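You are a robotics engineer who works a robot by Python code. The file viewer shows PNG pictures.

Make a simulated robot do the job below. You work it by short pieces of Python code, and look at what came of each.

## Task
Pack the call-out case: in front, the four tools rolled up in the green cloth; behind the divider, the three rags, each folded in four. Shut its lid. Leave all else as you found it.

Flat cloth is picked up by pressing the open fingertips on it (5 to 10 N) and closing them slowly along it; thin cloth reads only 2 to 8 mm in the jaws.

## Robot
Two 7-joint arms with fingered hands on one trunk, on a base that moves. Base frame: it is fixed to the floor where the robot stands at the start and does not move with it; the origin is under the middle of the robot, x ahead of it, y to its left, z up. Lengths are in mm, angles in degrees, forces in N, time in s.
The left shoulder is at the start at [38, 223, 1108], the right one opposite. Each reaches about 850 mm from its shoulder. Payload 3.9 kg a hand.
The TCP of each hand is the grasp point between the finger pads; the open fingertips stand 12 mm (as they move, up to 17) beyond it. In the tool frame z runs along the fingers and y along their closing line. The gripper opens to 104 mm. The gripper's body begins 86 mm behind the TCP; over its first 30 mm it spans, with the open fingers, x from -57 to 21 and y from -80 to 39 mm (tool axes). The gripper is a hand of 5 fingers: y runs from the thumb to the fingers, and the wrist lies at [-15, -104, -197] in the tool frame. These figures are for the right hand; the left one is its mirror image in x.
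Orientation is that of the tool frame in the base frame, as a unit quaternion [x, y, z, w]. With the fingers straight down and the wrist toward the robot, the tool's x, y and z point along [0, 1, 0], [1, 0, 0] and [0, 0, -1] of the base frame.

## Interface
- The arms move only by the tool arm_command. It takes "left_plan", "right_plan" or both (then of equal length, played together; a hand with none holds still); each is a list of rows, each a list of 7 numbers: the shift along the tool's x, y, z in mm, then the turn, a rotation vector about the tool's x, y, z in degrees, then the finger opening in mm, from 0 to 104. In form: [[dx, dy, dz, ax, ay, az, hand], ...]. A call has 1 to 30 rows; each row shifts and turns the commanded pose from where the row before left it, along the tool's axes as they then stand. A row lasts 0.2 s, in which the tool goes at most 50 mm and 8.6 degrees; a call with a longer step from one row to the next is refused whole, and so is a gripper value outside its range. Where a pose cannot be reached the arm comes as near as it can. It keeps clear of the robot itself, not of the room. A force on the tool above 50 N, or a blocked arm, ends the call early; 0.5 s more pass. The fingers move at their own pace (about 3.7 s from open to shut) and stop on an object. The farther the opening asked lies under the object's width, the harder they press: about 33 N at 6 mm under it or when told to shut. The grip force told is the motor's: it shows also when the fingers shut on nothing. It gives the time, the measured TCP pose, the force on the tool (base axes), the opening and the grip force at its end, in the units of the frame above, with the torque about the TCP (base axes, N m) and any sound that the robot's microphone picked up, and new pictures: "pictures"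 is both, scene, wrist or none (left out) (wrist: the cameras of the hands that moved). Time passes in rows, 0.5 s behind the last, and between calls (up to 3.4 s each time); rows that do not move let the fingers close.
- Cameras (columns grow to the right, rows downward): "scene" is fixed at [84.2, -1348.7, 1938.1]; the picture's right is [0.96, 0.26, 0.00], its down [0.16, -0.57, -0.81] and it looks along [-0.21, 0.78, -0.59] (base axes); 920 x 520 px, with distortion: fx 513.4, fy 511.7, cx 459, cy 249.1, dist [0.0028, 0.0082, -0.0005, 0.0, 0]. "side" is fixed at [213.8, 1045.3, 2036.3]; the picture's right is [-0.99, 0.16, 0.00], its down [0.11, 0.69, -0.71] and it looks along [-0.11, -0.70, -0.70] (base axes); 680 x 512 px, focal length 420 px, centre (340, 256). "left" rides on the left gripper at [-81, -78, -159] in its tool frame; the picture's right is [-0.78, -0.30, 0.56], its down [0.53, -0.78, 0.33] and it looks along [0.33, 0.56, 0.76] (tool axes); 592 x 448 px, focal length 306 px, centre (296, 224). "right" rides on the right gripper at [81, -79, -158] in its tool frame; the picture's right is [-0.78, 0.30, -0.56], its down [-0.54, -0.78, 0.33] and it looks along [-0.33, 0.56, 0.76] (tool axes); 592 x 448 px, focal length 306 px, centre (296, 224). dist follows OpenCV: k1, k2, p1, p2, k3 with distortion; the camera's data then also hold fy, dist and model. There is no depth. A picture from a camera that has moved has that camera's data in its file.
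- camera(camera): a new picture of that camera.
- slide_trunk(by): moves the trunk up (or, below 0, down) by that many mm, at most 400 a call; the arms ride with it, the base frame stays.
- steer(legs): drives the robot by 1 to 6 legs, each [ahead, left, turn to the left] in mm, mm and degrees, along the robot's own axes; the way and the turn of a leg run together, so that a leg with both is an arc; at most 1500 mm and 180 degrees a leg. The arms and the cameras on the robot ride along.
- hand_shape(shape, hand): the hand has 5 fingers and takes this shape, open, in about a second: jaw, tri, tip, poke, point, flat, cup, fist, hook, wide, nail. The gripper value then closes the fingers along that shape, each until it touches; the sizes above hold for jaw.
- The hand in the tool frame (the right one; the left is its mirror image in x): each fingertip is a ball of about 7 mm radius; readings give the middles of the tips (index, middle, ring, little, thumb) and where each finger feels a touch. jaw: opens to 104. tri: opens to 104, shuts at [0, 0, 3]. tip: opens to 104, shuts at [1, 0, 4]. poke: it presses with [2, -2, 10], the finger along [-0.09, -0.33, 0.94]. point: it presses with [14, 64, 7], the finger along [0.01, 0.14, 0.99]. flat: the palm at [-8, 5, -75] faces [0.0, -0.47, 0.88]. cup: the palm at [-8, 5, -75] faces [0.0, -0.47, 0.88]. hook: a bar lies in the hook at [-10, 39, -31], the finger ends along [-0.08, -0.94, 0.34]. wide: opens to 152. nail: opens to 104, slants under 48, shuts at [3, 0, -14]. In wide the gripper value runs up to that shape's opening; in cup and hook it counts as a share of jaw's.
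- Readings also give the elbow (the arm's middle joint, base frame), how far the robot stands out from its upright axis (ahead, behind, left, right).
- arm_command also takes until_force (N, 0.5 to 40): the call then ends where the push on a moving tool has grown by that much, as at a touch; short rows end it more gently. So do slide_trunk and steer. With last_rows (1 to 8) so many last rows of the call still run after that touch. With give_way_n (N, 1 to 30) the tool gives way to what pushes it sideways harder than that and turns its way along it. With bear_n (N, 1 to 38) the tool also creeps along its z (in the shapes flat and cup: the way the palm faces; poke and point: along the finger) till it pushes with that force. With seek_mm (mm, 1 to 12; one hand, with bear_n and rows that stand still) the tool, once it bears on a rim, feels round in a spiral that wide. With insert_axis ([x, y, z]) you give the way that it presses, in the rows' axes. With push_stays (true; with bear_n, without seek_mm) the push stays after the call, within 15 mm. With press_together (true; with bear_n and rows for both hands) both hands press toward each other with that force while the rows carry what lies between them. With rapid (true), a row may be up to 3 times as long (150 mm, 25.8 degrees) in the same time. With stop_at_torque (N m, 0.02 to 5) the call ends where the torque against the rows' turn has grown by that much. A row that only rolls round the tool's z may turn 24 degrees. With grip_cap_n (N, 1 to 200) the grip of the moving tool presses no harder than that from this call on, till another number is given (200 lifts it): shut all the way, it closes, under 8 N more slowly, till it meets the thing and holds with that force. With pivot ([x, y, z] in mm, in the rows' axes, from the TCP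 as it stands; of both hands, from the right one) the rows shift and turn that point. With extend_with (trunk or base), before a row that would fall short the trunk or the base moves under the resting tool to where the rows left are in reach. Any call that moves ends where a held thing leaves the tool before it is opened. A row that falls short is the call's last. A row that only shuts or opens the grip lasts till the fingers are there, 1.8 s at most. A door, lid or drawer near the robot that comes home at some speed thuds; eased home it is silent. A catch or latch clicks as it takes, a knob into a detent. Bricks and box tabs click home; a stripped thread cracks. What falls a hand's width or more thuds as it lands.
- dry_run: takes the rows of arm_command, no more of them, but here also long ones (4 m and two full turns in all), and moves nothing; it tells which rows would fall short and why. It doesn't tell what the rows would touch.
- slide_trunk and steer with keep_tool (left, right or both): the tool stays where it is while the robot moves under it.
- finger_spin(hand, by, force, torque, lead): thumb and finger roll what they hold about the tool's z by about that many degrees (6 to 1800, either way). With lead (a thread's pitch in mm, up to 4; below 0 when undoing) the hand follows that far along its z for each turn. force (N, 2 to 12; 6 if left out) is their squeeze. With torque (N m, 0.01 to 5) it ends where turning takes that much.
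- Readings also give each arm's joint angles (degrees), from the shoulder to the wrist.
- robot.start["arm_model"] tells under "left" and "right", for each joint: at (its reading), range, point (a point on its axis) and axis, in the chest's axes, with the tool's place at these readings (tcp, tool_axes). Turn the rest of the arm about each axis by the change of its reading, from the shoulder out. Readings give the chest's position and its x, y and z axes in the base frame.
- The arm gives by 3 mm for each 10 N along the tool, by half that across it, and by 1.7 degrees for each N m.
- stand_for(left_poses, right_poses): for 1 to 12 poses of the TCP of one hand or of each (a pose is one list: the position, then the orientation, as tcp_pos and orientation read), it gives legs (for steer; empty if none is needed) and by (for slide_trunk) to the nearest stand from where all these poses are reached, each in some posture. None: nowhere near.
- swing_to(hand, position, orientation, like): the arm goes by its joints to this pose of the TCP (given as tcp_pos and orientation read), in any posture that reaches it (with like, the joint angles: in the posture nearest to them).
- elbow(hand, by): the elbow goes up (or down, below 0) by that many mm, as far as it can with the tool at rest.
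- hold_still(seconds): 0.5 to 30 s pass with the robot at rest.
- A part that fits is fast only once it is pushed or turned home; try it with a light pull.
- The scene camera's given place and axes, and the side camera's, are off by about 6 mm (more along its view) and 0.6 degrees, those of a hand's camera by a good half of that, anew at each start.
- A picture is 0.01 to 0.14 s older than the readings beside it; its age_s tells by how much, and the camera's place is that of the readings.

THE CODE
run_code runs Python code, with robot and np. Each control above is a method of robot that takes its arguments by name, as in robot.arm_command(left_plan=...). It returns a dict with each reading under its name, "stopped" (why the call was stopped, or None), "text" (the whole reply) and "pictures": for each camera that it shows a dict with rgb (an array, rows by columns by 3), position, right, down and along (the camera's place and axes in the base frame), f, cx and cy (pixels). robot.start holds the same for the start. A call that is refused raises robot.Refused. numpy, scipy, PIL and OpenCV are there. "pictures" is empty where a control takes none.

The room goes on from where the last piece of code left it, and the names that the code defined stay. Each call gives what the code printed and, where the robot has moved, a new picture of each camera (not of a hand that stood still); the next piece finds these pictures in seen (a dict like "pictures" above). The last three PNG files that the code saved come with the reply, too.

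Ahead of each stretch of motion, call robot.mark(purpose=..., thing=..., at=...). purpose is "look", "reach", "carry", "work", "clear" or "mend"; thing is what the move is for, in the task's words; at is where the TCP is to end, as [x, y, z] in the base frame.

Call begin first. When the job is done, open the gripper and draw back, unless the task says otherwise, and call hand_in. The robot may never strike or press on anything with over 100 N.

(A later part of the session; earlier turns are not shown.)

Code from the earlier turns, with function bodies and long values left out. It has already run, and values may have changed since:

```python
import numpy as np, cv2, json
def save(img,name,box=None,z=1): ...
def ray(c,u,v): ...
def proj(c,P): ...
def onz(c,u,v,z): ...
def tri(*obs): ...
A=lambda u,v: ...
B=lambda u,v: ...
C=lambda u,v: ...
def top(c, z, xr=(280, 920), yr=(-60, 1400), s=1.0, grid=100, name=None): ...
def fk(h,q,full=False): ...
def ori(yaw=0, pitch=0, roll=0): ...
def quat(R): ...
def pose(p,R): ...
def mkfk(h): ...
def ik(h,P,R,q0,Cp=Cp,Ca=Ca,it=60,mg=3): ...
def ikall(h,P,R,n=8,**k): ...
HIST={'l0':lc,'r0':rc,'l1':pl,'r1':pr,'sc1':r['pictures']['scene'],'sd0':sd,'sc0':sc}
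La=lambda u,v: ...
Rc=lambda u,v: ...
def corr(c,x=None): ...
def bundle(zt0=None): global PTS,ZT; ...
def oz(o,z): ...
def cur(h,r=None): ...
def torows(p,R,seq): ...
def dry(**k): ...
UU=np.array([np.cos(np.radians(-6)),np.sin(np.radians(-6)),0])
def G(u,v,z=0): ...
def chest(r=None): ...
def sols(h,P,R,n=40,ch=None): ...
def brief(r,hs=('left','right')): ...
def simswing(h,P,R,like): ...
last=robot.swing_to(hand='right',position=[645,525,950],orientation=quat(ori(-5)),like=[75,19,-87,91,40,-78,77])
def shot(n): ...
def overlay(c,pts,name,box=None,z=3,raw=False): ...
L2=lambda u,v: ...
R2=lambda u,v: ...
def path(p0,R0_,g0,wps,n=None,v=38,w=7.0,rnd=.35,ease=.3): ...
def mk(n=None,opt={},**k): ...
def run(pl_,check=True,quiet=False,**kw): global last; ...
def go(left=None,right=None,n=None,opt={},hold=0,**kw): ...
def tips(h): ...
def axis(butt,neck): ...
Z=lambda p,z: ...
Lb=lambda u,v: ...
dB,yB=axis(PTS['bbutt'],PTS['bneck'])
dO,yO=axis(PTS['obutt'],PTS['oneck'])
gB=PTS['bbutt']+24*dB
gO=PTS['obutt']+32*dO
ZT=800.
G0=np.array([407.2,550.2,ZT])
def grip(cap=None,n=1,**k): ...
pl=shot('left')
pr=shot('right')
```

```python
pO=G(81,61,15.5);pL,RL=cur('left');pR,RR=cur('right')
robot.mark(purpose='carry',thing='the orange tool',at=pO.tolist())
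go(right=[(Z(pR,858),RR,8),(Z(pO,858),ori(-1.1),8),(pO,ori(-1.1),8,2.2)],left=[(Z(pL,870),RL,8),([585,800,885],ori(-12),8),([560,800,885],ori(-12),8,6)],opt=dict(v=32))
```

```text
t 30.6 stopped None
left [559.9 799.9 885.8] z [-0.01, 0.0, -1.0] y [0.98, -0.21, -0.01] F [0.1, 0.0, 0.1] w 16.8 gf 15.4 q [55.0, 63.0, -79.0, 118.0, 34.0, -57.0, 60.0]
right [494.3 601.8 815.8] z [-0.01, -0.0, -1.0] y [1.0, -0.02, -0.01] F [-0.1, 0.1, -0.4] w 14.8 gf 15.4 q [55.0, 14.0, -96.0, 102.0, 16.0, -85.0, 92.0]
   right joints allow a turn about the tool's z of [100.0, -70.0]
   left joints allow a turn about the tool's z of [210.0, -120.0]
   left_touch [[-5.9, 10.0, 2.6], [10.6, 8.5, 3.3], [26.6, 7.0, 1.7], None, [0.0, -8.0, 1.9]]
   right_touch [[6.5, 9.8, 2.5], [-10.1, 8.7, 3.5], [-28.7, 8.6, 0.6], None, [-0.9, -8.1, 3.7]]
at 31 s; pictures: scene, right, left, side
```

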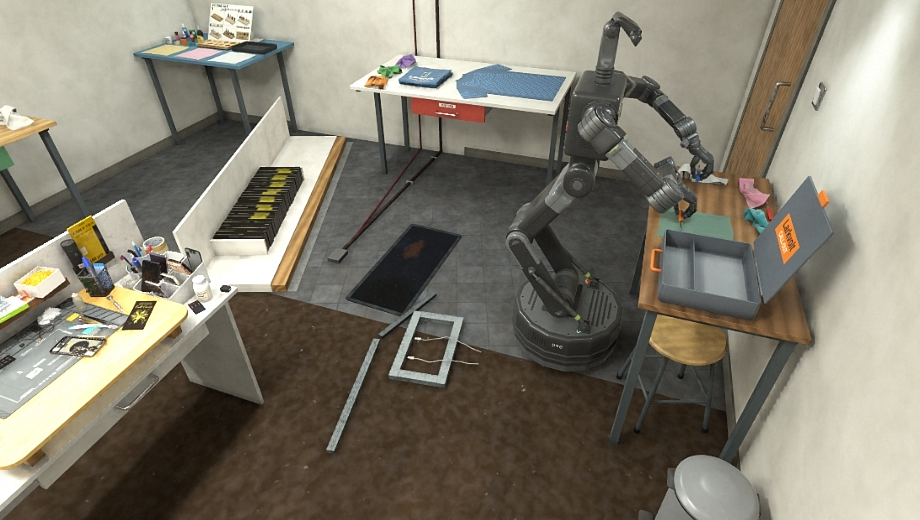

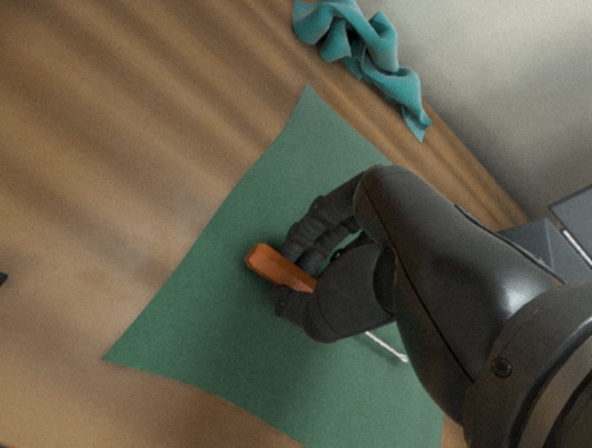

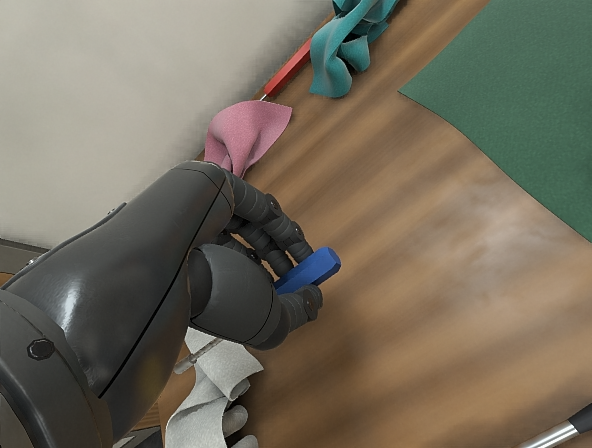

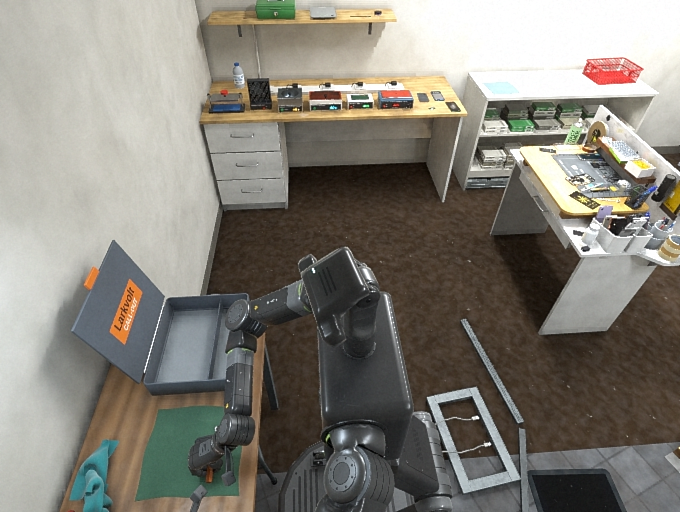

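```python
robot.mark(purpose='clear',thing='the orange tool',at=[480,250,960])
grip(right=27,quiet=True)
pR,RR=cur('right');pL,RL=cur('left')
pB=G(99-1.6,-69.4,15.5)
robot.mark(purpose='carry',thing='the blue tool',at=Z(pB,850).tolist())
go(right=[(Z(pR,875),RR,27),([490,430,945],ori(15),36),([480,250,960],ori(35),45)],
   left=[(pL+[-3,-10,0],RL,8,3),(Z(pB,875)+[0,40,0],ori(-12),8),(Z(pB,845),ori(-12),8)])
def gtop(c,z,name,ur=(-30,300),vr=(-160,160),s=3.2,grid=20,O=None,U=None):
    O=G0 if O is None else O;U=UU if U is None else U;V=np.array([-U[1],U[0],0]);M=np.array([U,V,[0,0,1]])
    c=corr(c);d=dict(c);d['position']=M@(c['position']-[O[0],O[1],0])
    for k in('right','down','along'):d[k]=M@c[k]
    return top(d,z,xr=ur,yr=vr,s=s,grid=grid,name=name)
pl=shot('left');pr=shot('right');gtop(pr,811,'a.png');gtop(pl,811,'b.png')
```

```text
t 31.8 stopped None
right [494.4 601.7 816.1] z [-0.01, -0.0, -1.0] y [1.0, -0.02, -0.01] F [0.0, 0.0, -0.3] w 26.4 gf 0.1 q [55.0, 14.0, -96.0, 102.0, 16.0, -85.0, 92.0]
   right joints allow a turn about the tool's z of [100.0, -70.0]
   left_touch [[-6.1, 9.8, 2.8], [11.4, 8.8, 2.6], [27.1, 6.5, 1.6], None, [0.8, -9.1, 1.7]]
   left_mean force [0.12, 0.09, 0.06]
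   right_mean force [-0.15, 0.12, -0.38]
t 35.7 stopped None
left [496.8 470.4 844.1] z [-0.01, 0.0, -1.0] y [0.98, -0.21, -0.01] F [0.1, 0.0, 0.1] w 15.6 gf 15.1 q [53.0, 7.0, -88.0, 97.0, 16.0, -86.0, 82.0]
right [478.1 249.7 958.2] z [0.0, 0.01, -1.0] y [0.82, 0.57, 0.01] F [-0.1, 0.5, 0.0] w 44.8 gf 0.0 q [75.0, 82.0, -90.0, 117.0, 84.0, -40.0, -4.0]
   right joints allow a turn about the tool's z of [150.0, -180.0]
   left_touch [[-6.2, 9.2, 2.7], [11.2, 8.0, 2.1], [27.2, 6.6, 0.8], None, [0.7, -9.2, 2.8]]
   left joints allow a turn about the tool's z of [180.0, -50.0]
at 36 s; pictures: scene, right, left, side, a.png, b.png
```

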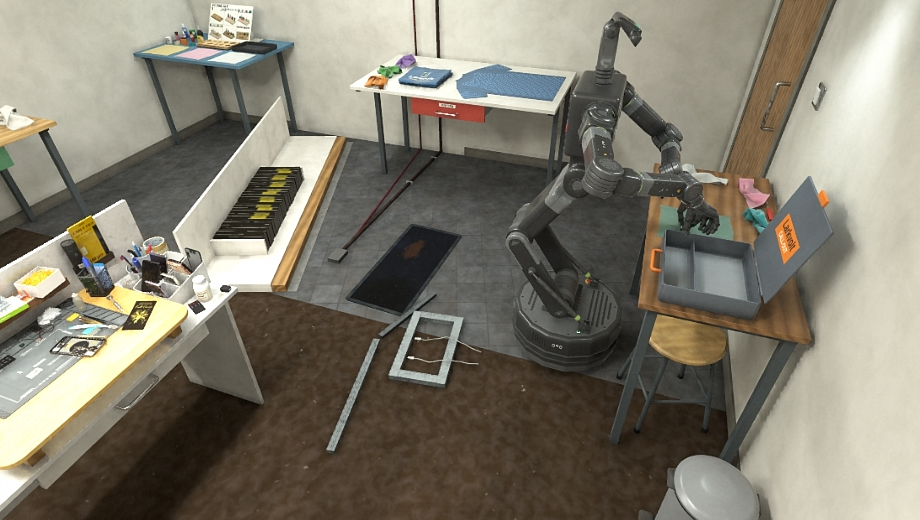

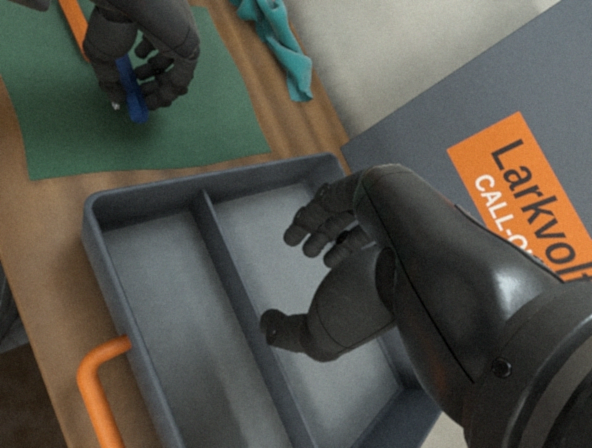

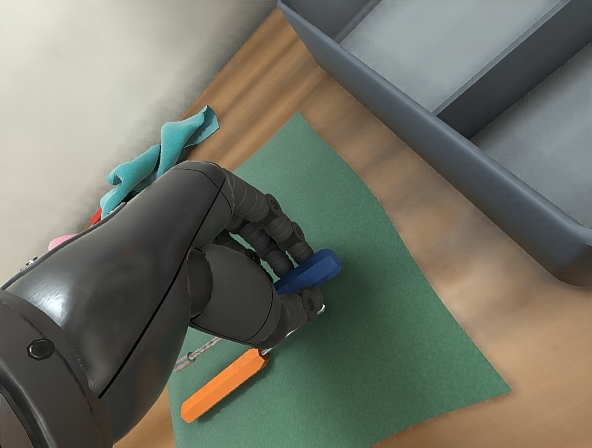

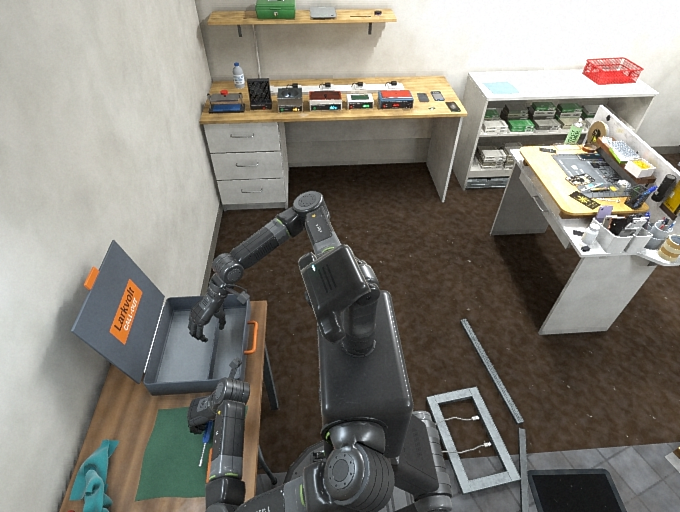

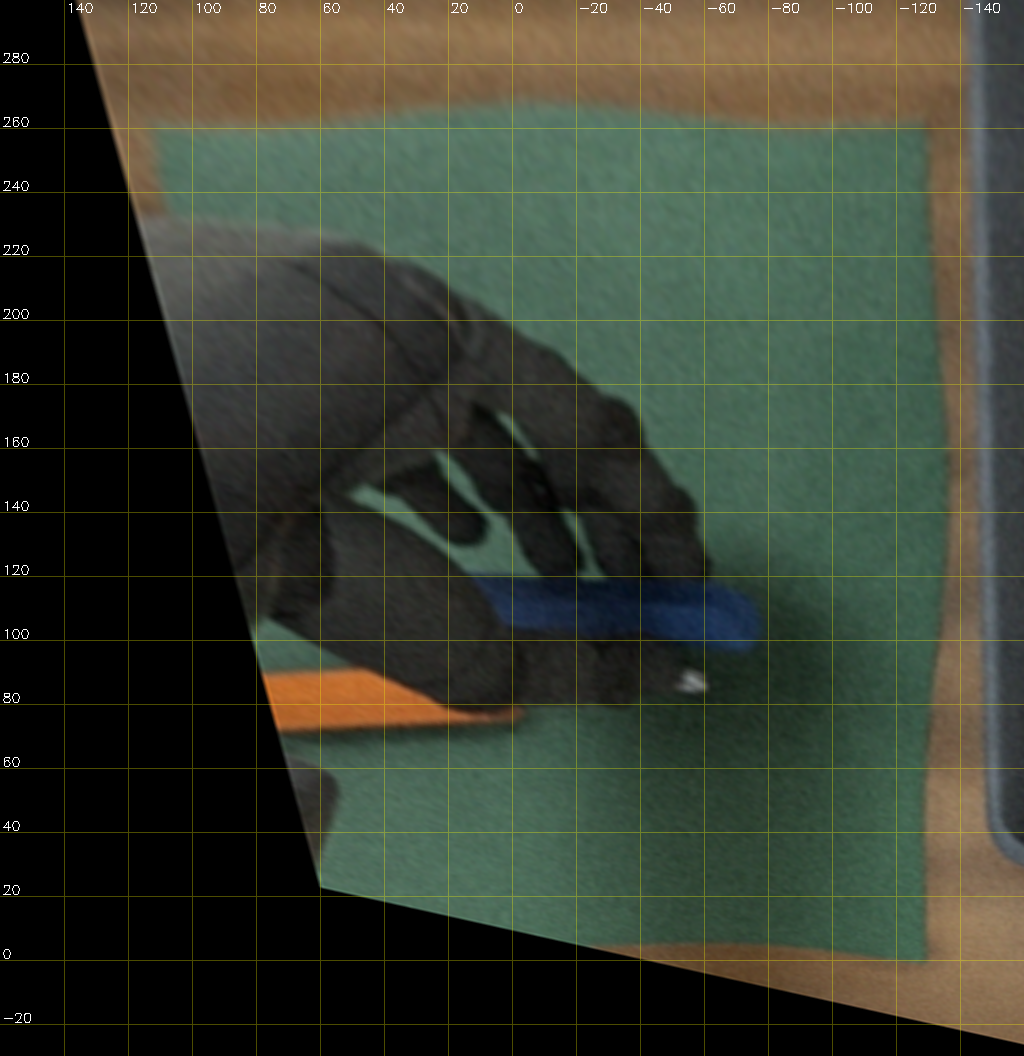

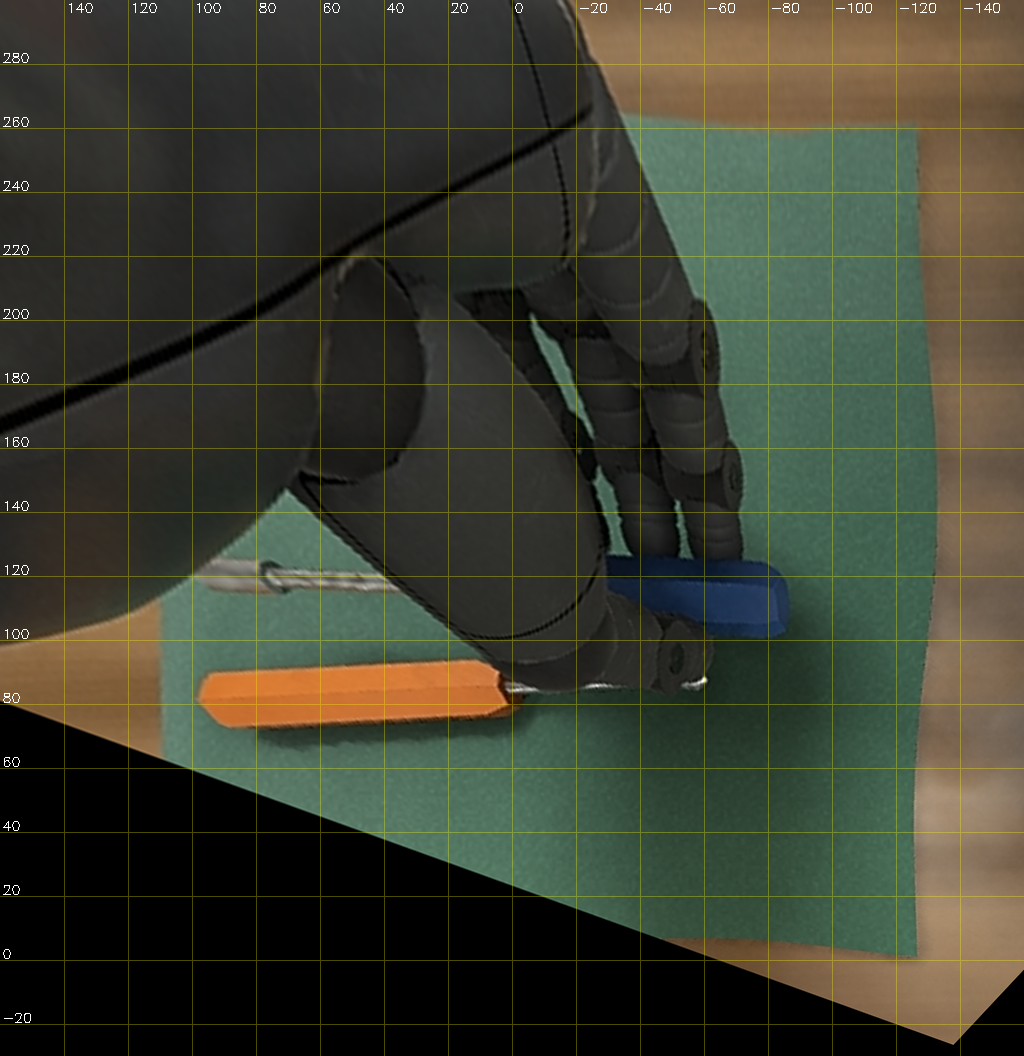

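```python
HIST['r4']=pr;HIST['l4']=pl
pB=G(101.5-1.6,-73,15.3)
robot.mark(purpose='carry',thing='the blue tool',at=pB.tolist())
go(left=[(pB,ori(-11.5),8)],n=3,quiet=True)
grip(left=26,quiet=True)
gY=np.array([437.3,851,813]);pL,RL=cur('left')
robot.mark(purpose='reach',thing='the yellow tool',at=gY.tolist())
go(left=[(Z(pL,862),RL,26),([470,700,870],ori(-10),36),(Z(gY,860),ori(-3.8),36),(Z(gY,835),ori(-3.8),36,1.5)])
pl=shot('left');top(corr(pl),809,xr=(390,490),yr=(700,900),s=5,grid=20,name='a.png');gtop(shot('right'),811,'b.png')
```

```text
t 38.9 stopped None
left [500.  467.9 815.3] z [0.0, 0.01, -1.0] y [0.98, -0.2, 0.0] F [0.3, 0.0, 0.1] w 26.4 gf 0.0 q [50.0, 6.0, -89.0, 93.0, 13.0, -83.0, 82.0]
   left joints allow a turn about the tool's z of [70.0, -60.0]
   left_mean force [0.1, 0.02, 0.39]
   right_mean force [-0.2, 0.28, -0.18]
t 42.9 stopped None
left [435.7 850.4 833. ] z [0.0, -0.01, -1.0] y [1.0, -0.06, 0.0] F [-0.3, -0.1, 0.2] w 35.6 gf 0.2 q [38.0, 76.0, -86.0, 132.0, 5.0, -55.0, 87.0]
   left joints allow a turn about the tool's z of [30.0, -100.0]
at 43 s; pictures: scene, left, side, a.png, b.png
```

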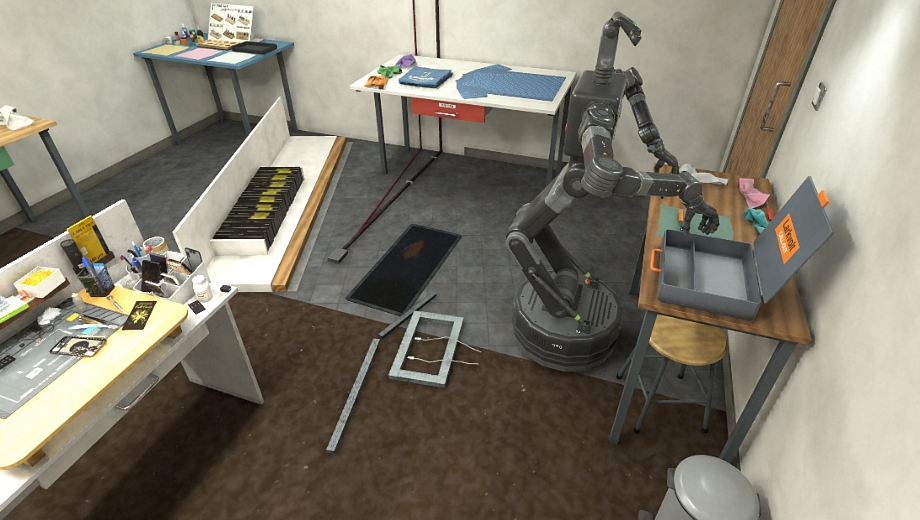

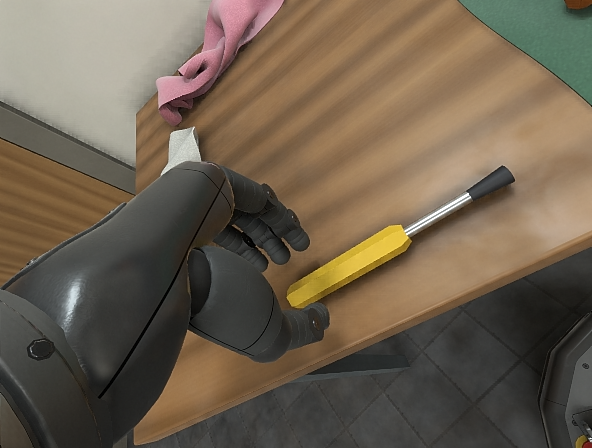

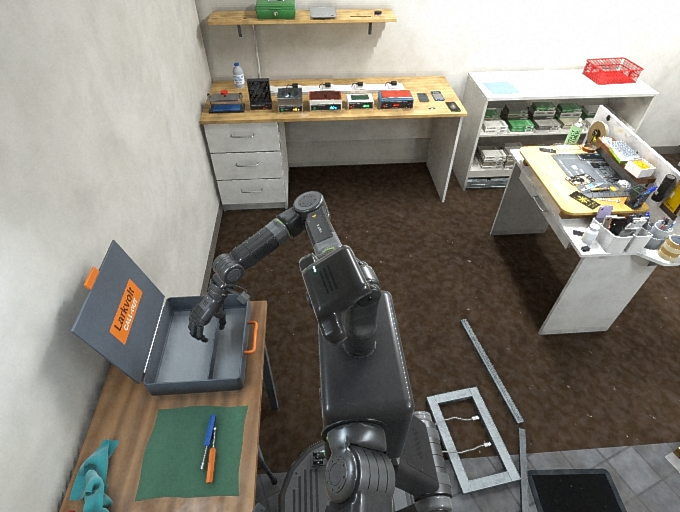

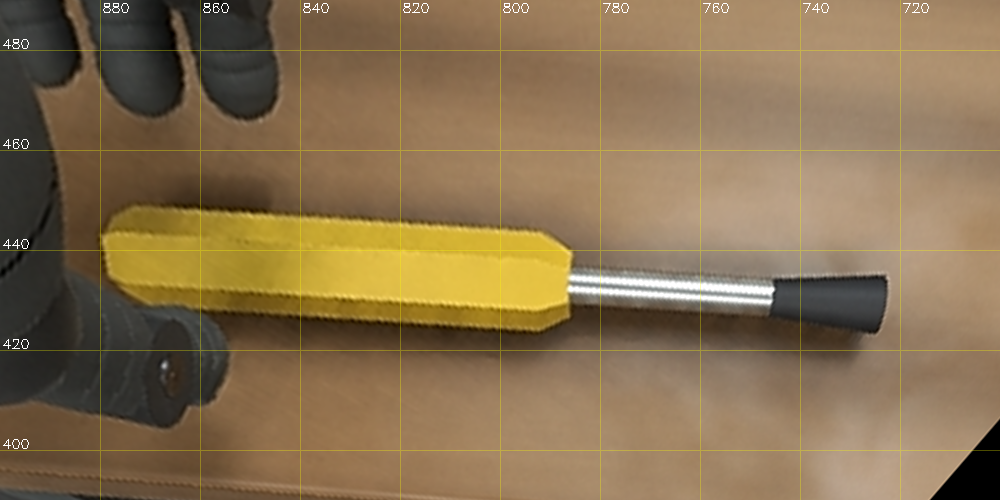

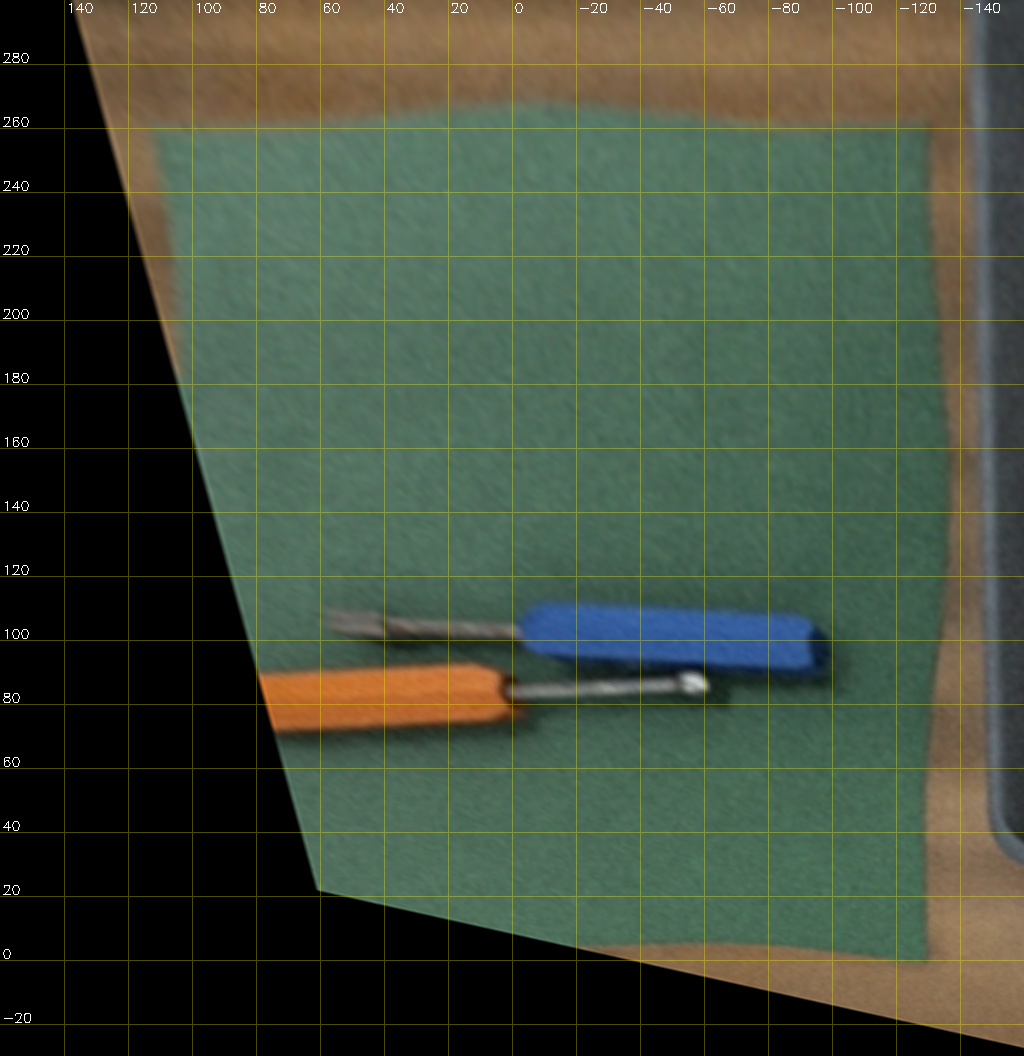

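```python
gY=np.array([437.7,856,813]);
robot.mark(purpose='reach',thing='the yellow tool',at=gY.tolist())
go(left=[(Z(gY,826),ori(-3.8),36),(gY,ori(-3.8),34)],n=3,quiet=True)
grip(n=2,left=8)
pY=G(121,70,15.3);pL,RL=cur('left')
robot.mark(purpose='carry',thing='the yellow tool',at=pY.tolist())
go(left=[(Z(pL,856),RL,8),(Z(pY,862),ori(-6),8),(Z(pY,838),ori(-6),8,1.5)],opt=dict(v=32))
pl=shot('left');gtop(pl,833.5,'a.png',ur=(40,200));gtop(shot('right'),833.5,'b.png',ur=(40,200))
```

```text
t 45.4 stopped None
left [437.4 856.1 813. ] z [0.0, 0.0, -1.0] y [1.0, -0.06, 0.0] F [0.0, 0.0, 0.3] w 13.6 gf 15.1 q [37.0, 75.0, -87.0, 128.0, 3.0, -54.0, 88.0]
   left joints allow a turn about the tool's z of [30.0, -100.0]
   left_mean force [0.01, 0.0, 0.39]
   left_touch [[-6.2, 8.7, 4.8], [8.9, 8.0, 3.6], None, None, [-0.2, -9.1, 2.5]]
   right_mean force [-0.02, 0.22, -0.28]
t 48.9 stopped None
left [535.6 607.5 836.8] z [-0.01, 0.0, -1.0] y [1.0, -0.1, -0.01] F [0.1, 0.0, 0.1] w 13.2 gf 15.3 q [52.0, 28.0, -85.0, 108.0, 18.0, -81.0, 82.0]
   left joints allow a turn about the tool's z of [70.0, -100.0]
   left_touch [[-6.3, 8.4, 4.2], [11.3, 8.0, 3.8], None, None, [-0.7, -9.3, 2.1]]
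at 49 s; pictures: scene, left, side, a.png, b.png
```

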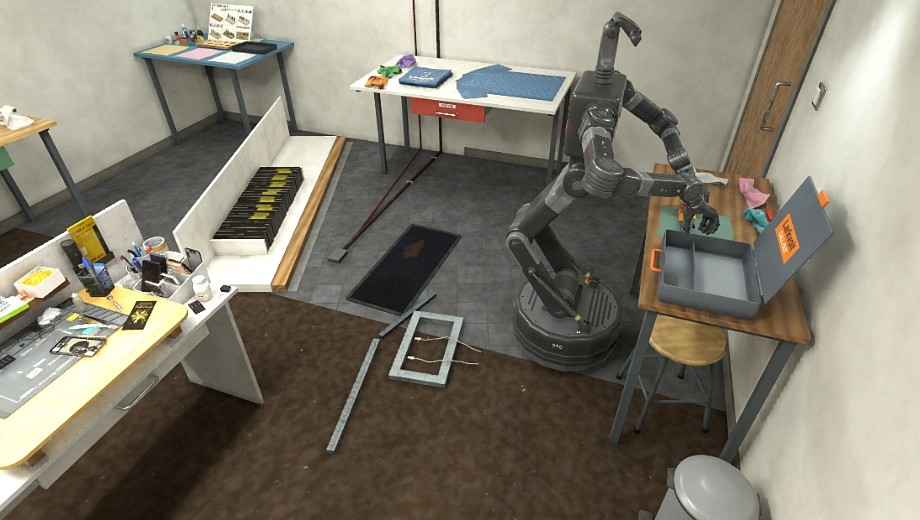

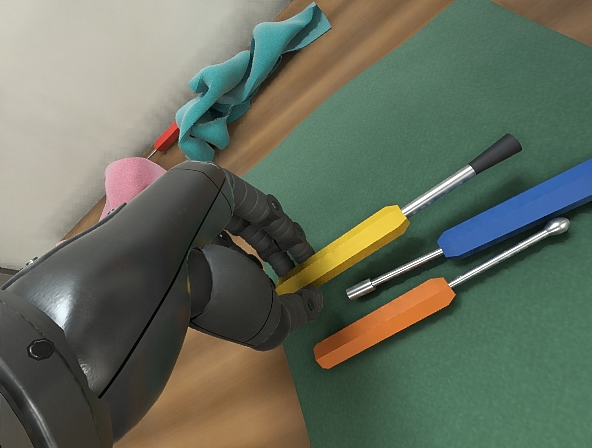

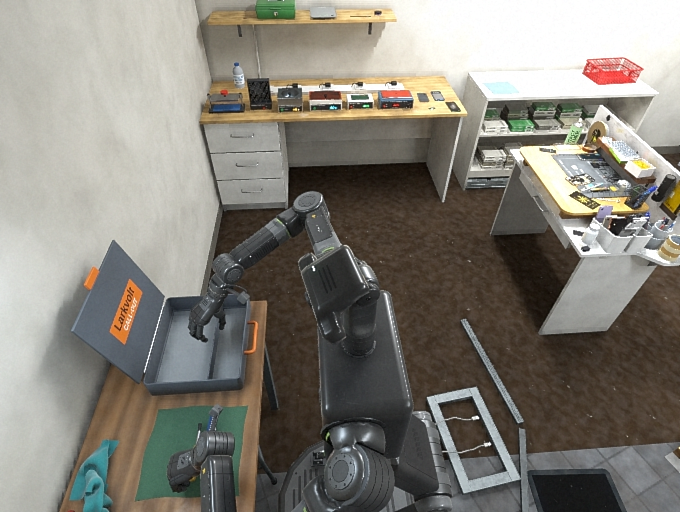

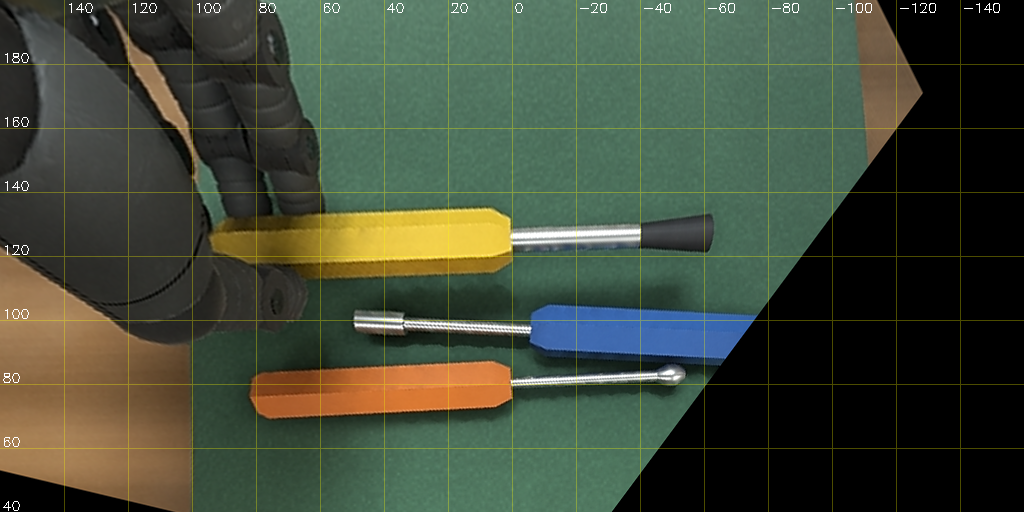

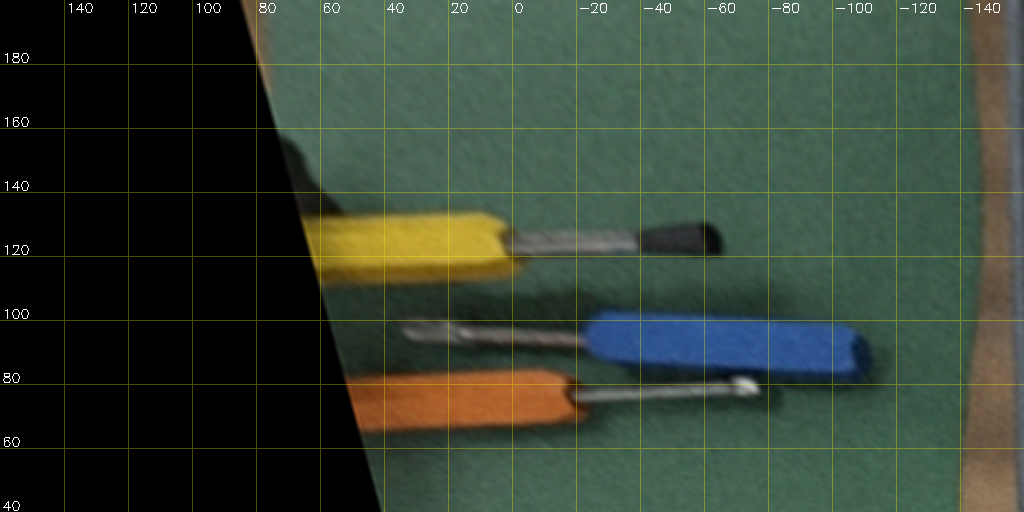

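```python
def plane(c,O,U,V,ur,vr,s,grid,name):
    # picture: up=+U, left=+V
    U=np.array(U,float);V=np.array(V,float);M=np.array([U,V,np.cross(U,V)]);c=corr(c);d=dict(c);d['position']=M@(c['position']-np.array(O,float))
    for k in('right','down','along'):d[k]=M@c[k]
    return top(d,0,xr=ur,yr=vr,s=s,grid=grid,name=name)
Rr=ori(-12);c=dict(HIST['r4']);c['rgb']=np.clip(255*(c['rgb']/255.)**.6,0,255).astype(np.uint8)
plane(c,np.array([496.8,470.4,844.1])+Rr@[-6,0,0],-Rr[:,2],Rr[:,1],(-30,130),(-80,80),5,10,'a.png')
top(corr(HIST['sc0']),0,xr=(750,1000),yr=(-300,700),s=1.2,grid=50,name='b.png')
save(HIST['sc0']['rgb'],'c.png',(690,320,800,520),5)
```

```text
at 49 s; pictures: a.png, b.png, c.png
```

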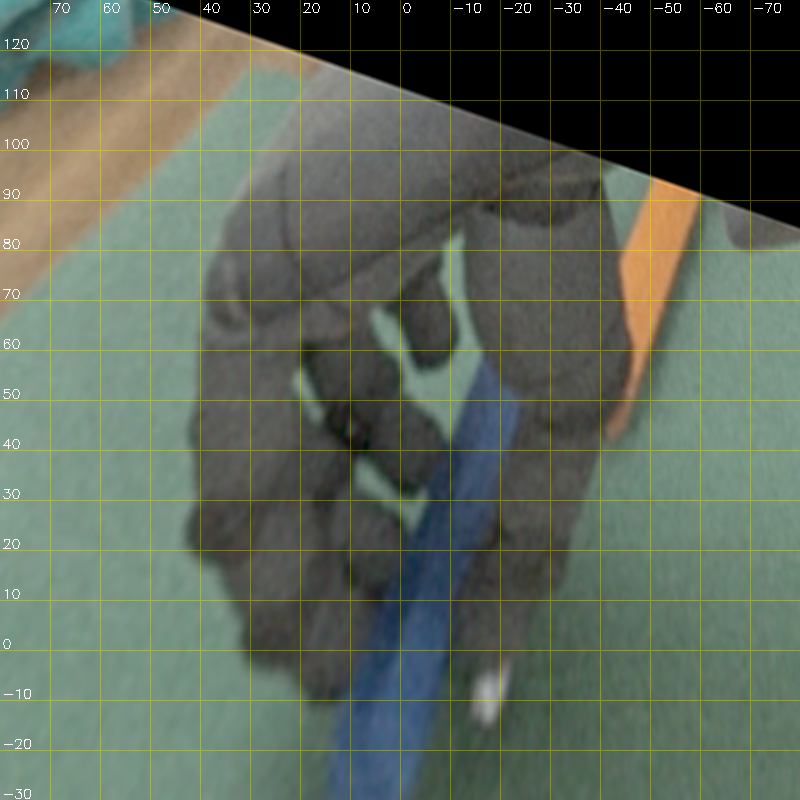

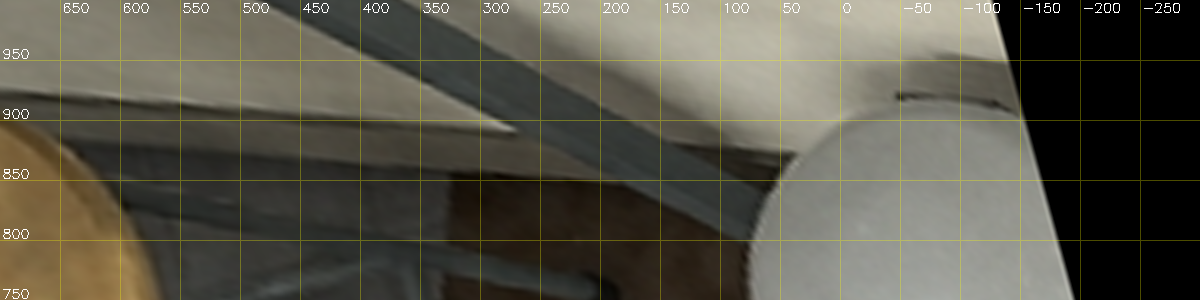

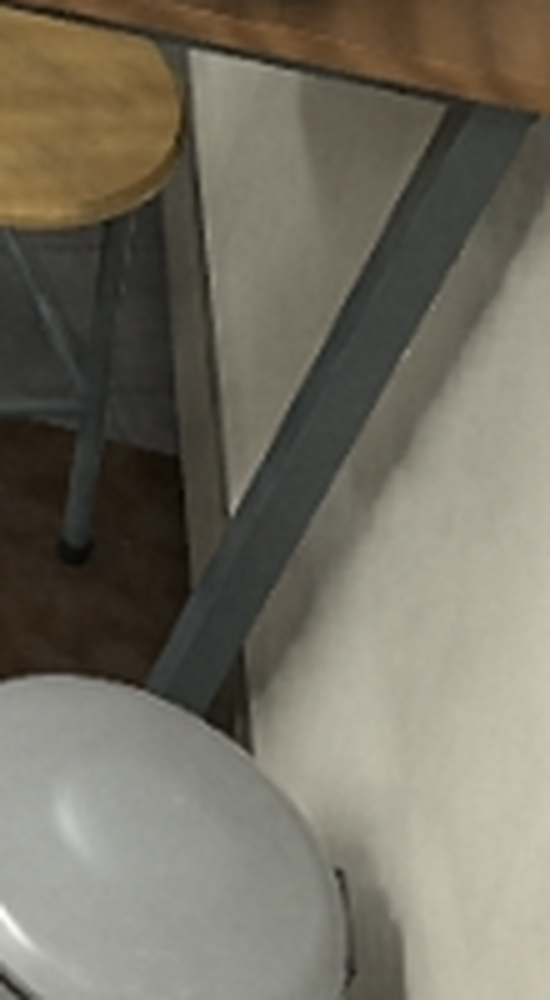

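```python
pY=G(120,70,15.2)
robot.mark(purpose='carry',thing='the yellow tool',at=pY.tolist())
go(left=[(pY,ori(-7.3),8)],n=3,quiet=True)
grip(left=25,quiet=True)
gR=np.array([843.5,671,816])
for pit in (12,18,25):
    print(pit,dry(left=[(Z(pY,870),ori(-7)),(Z(gR,880)-[25,0,0],ori(-6,pit)),(gR,ori(-6,pit))])['text'].split('\n')[0])
```

```text
t 51.4 stopped None
left [533.9 607.7 815.6] z [0.0, 0.0, -1.0] y [0.99, -0.13, 0.0] F [0.1, -0.2, 0.2] w 26.4 gf 0.1 q [50.0, 29.0, -86.0, 106.0, 15.0, -77.0, 81.0]
   left joints allow a turn about the tool's z of [60.0, -110.0]
   left_mean force [0.1, -0.17, 0.19]
   right_mean force [0.09, 0.3, -0.42]
12 every row is in reach
18 every row is in reach
25 every row is in reach
at 51 s; pictures: scene, left, side
```

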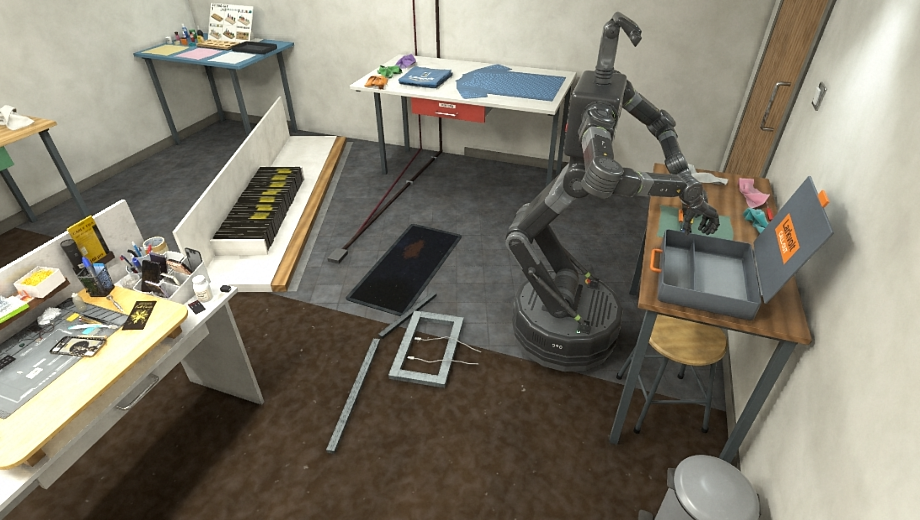

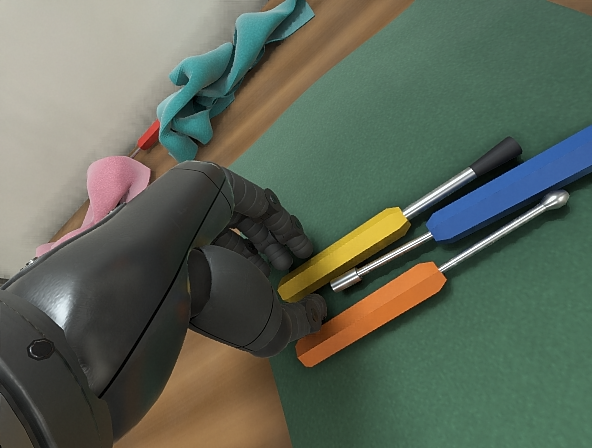

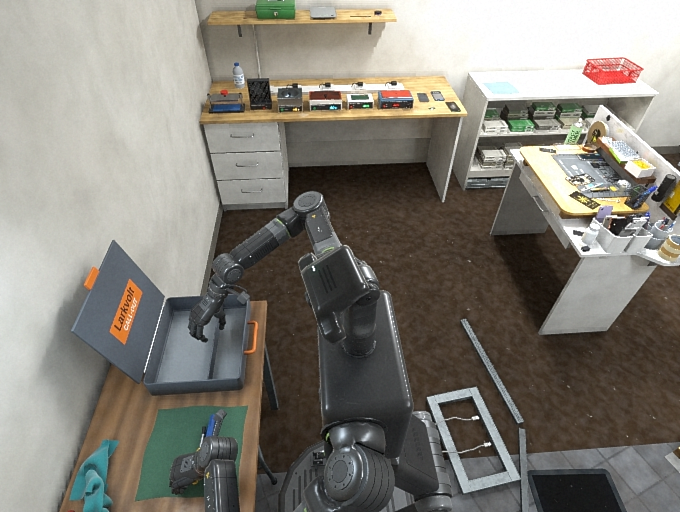

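```python
gR=np.array([843.5,674,816]);pL,RL=cur('left');RRd=ori(-3,12)
robot.mark(purpose='reach',thing='the red tool',at=gR.tolist())
go(left=[(Z(pL,870),RL,26),([790,670,905],RRd,30),(gR+[-4,0,55],RRd,30,2),(gR+[-2,0,28],RRd,30,1.5)])
pl=shot('left');top(corr(pl),809,xr=(760,900),yr=(580,780),s=5,grid=20,name='a.png');print(tips('left'))
```

```text
t 55.0 stopped None
left [841.5 672.4 844.2] z [0.21, -0.01, -0.98] y [0.98, -0.06, 0.21] F [-0.4, -0.3, 0.0] w 31.2 gf 0.1 q [65.0, 9.0, -77.0, 34.0, 32.0, -33.0, 50.0]
   left joints allow a turn about the tool's z of [10.0, -30.0]
[[863.3 665.  845.3]
 [864.2 682.2 844.8]
 [865.2 699.5 849.4]
 [865.1 713.8 860.6]
 [821.1 674.1 837.5]]
at 55 s; pictures: scene, left, side, a.png
```

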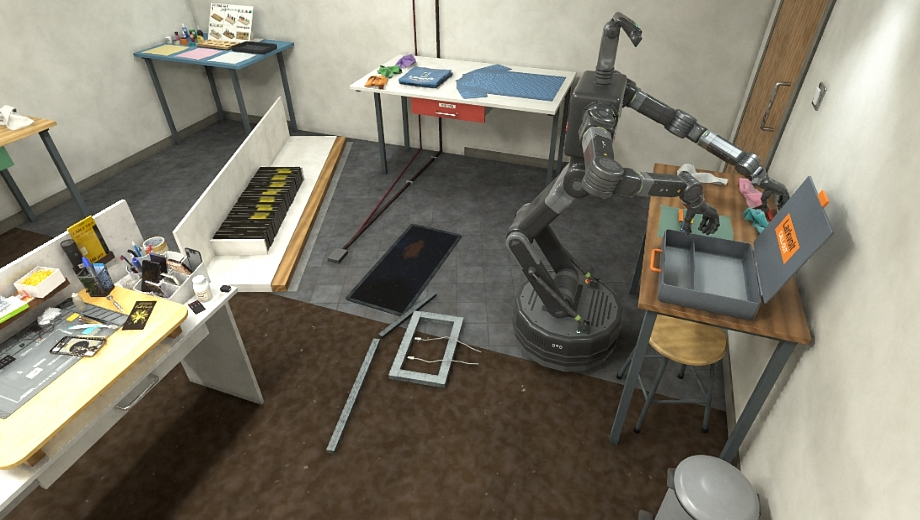

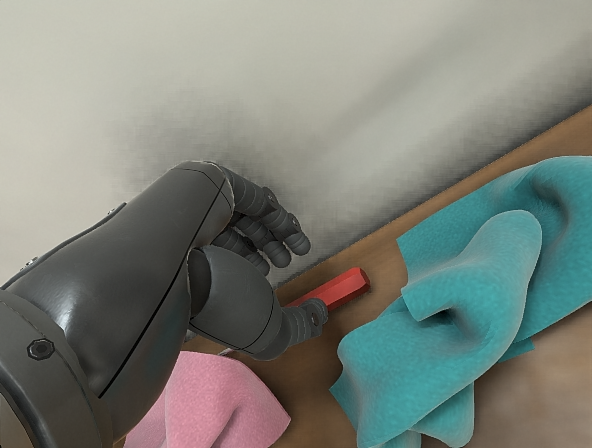

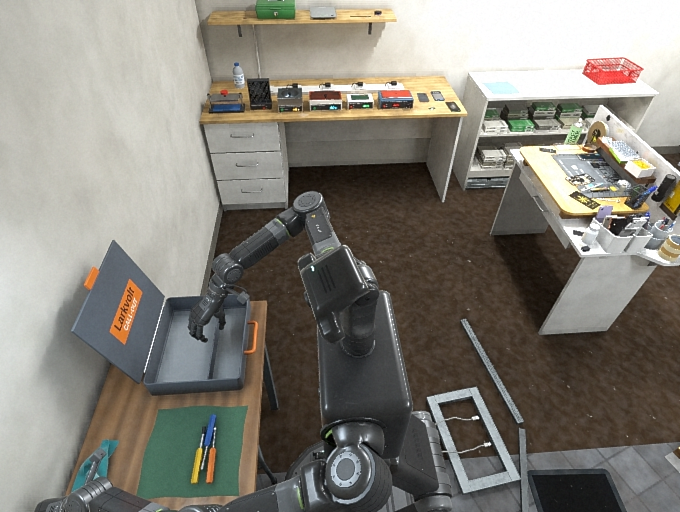

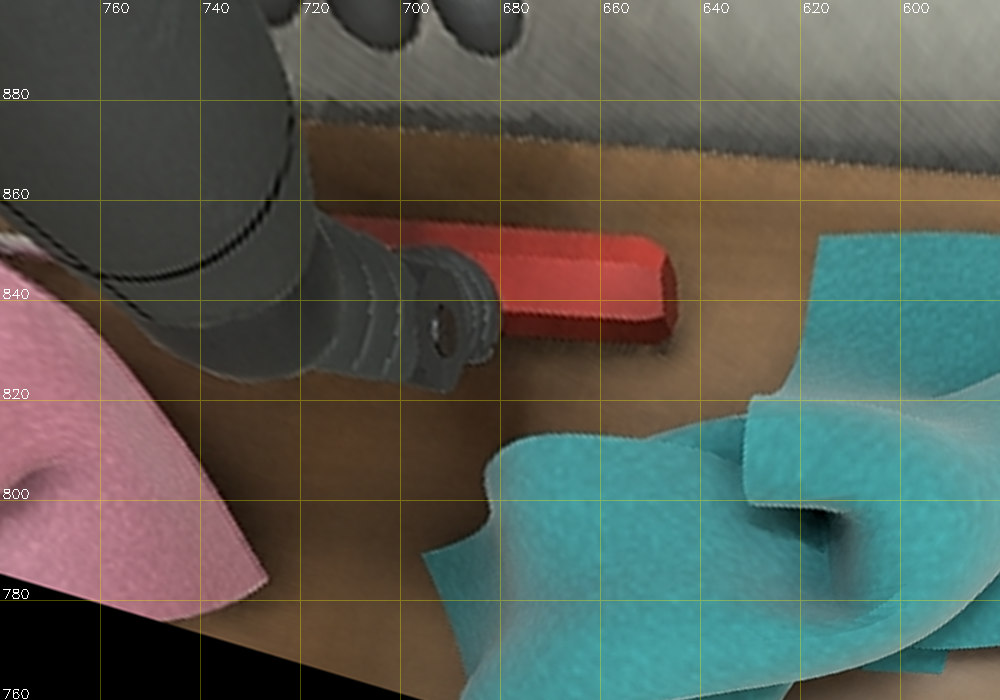

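```python
gR=np.array([843.5,674,814.3])
go(left=[(gR,RRd,30)],n=4,quiet=True)
run({'left':[[0,0,0.5,0,0,0,8],[0,0,0,0,0,0,8]]},check=False)
print(tips('left'))
```

```text
t 57.5 stopped None
left [843.8 673.7 814.7] z [0.21, -0.01, -0.98] y [0.98, -0.06, 0.21] F [0.2, 0.1, 2.8] w 16.0 gf 14.9 q [64.0, 2.0, -76.0, 18.0, 36.0, -25.0, 43.0]
   left joints allow a turn about the tool's z of [0.0, -10.0]
   left_touch [[-5.6, 11.3, 5.0], [11.3, 10.3, 5.0], [27.0, 7.3, 1.9], None, [0.2, -7.5, 3.0]]
[[858.9 667.9 813.8]
 [859.6 684.2 814.8]
 [857.4 699.4 816.7]
 [856.4 715.3 828.7]
 [832.1 674.1 809.8]]
at 58 s; pictures: scene, left, side
```

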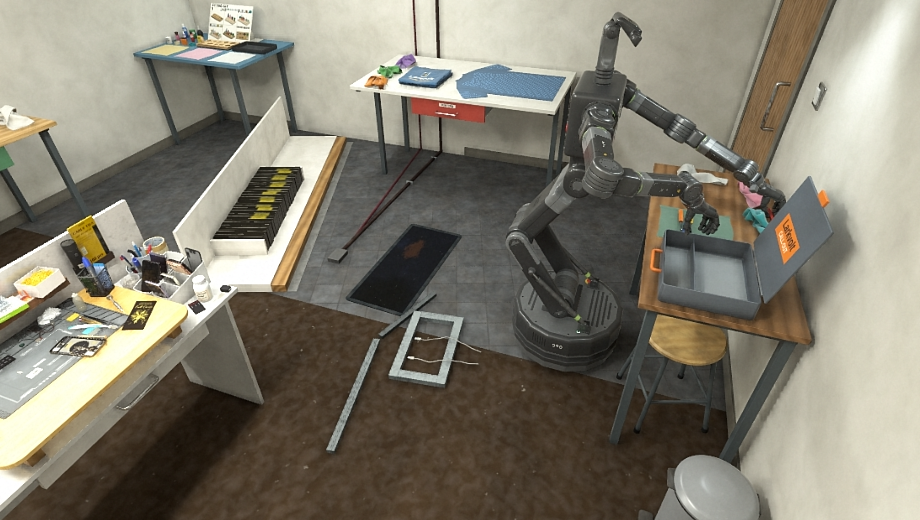

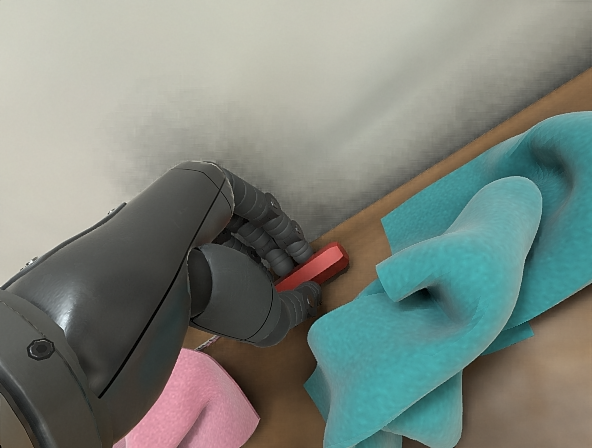

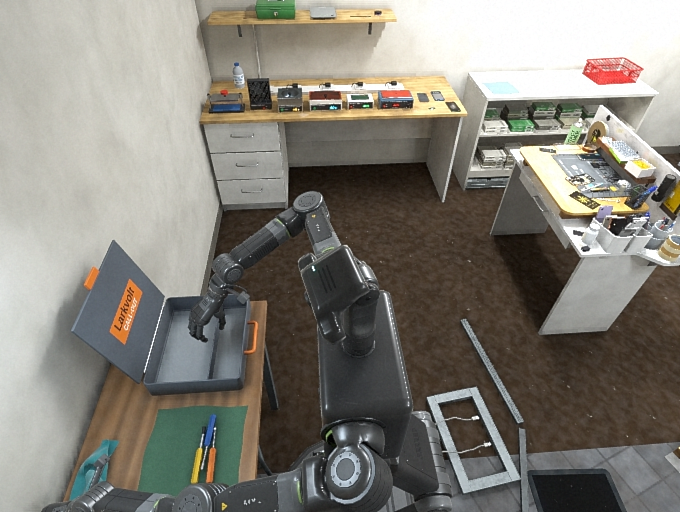

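```python
pL,RL=cur('left');pRd=G(139,-72,16)
robot.mark(purpose='carry',thing='the red tool',at=pRd.tolist())
go(left=[(pL+[-2,-8,35],RL,8,2),(pL+[-8,-18,85],RL,8,1.5),(Z(pRd,885)+[40,20,0],ori(-12.5),8),(Z(pRd,843),ori(-12.5),8,2)],opt=dict(v=34))
pl=shot('left');gtop(pl,811,'a.png',ur=(40,200));gtop(shot('right'),838.5,'b.png',ur=(40,200));gtop(pl,838.5,'c.png',ur=(40,200))
```

```text
t 61.2 stopped None
left [538.3 462.3 842.4] z [-0.0, 0.0, -1.0] y [0.98, -0.21, -0.0] F [0.1, -0.1, -0.3] w 15.6 gf 14.6 q [57.0, 6.0, -89.0, 89.0, 21.0, -80.0, 81.0]
   left joints allow a turn about the tool's z of [140.0, -60.0]
   left_touch [[-6.3, 10.0, 5.3], [11.4, 10.0, 4.8], [27.0, 7.5, 3.6], None, [-0.8, -7.2, 4.4]]
at 61 s; pictures: scene, left, side, a.png, b.png, c.png
```

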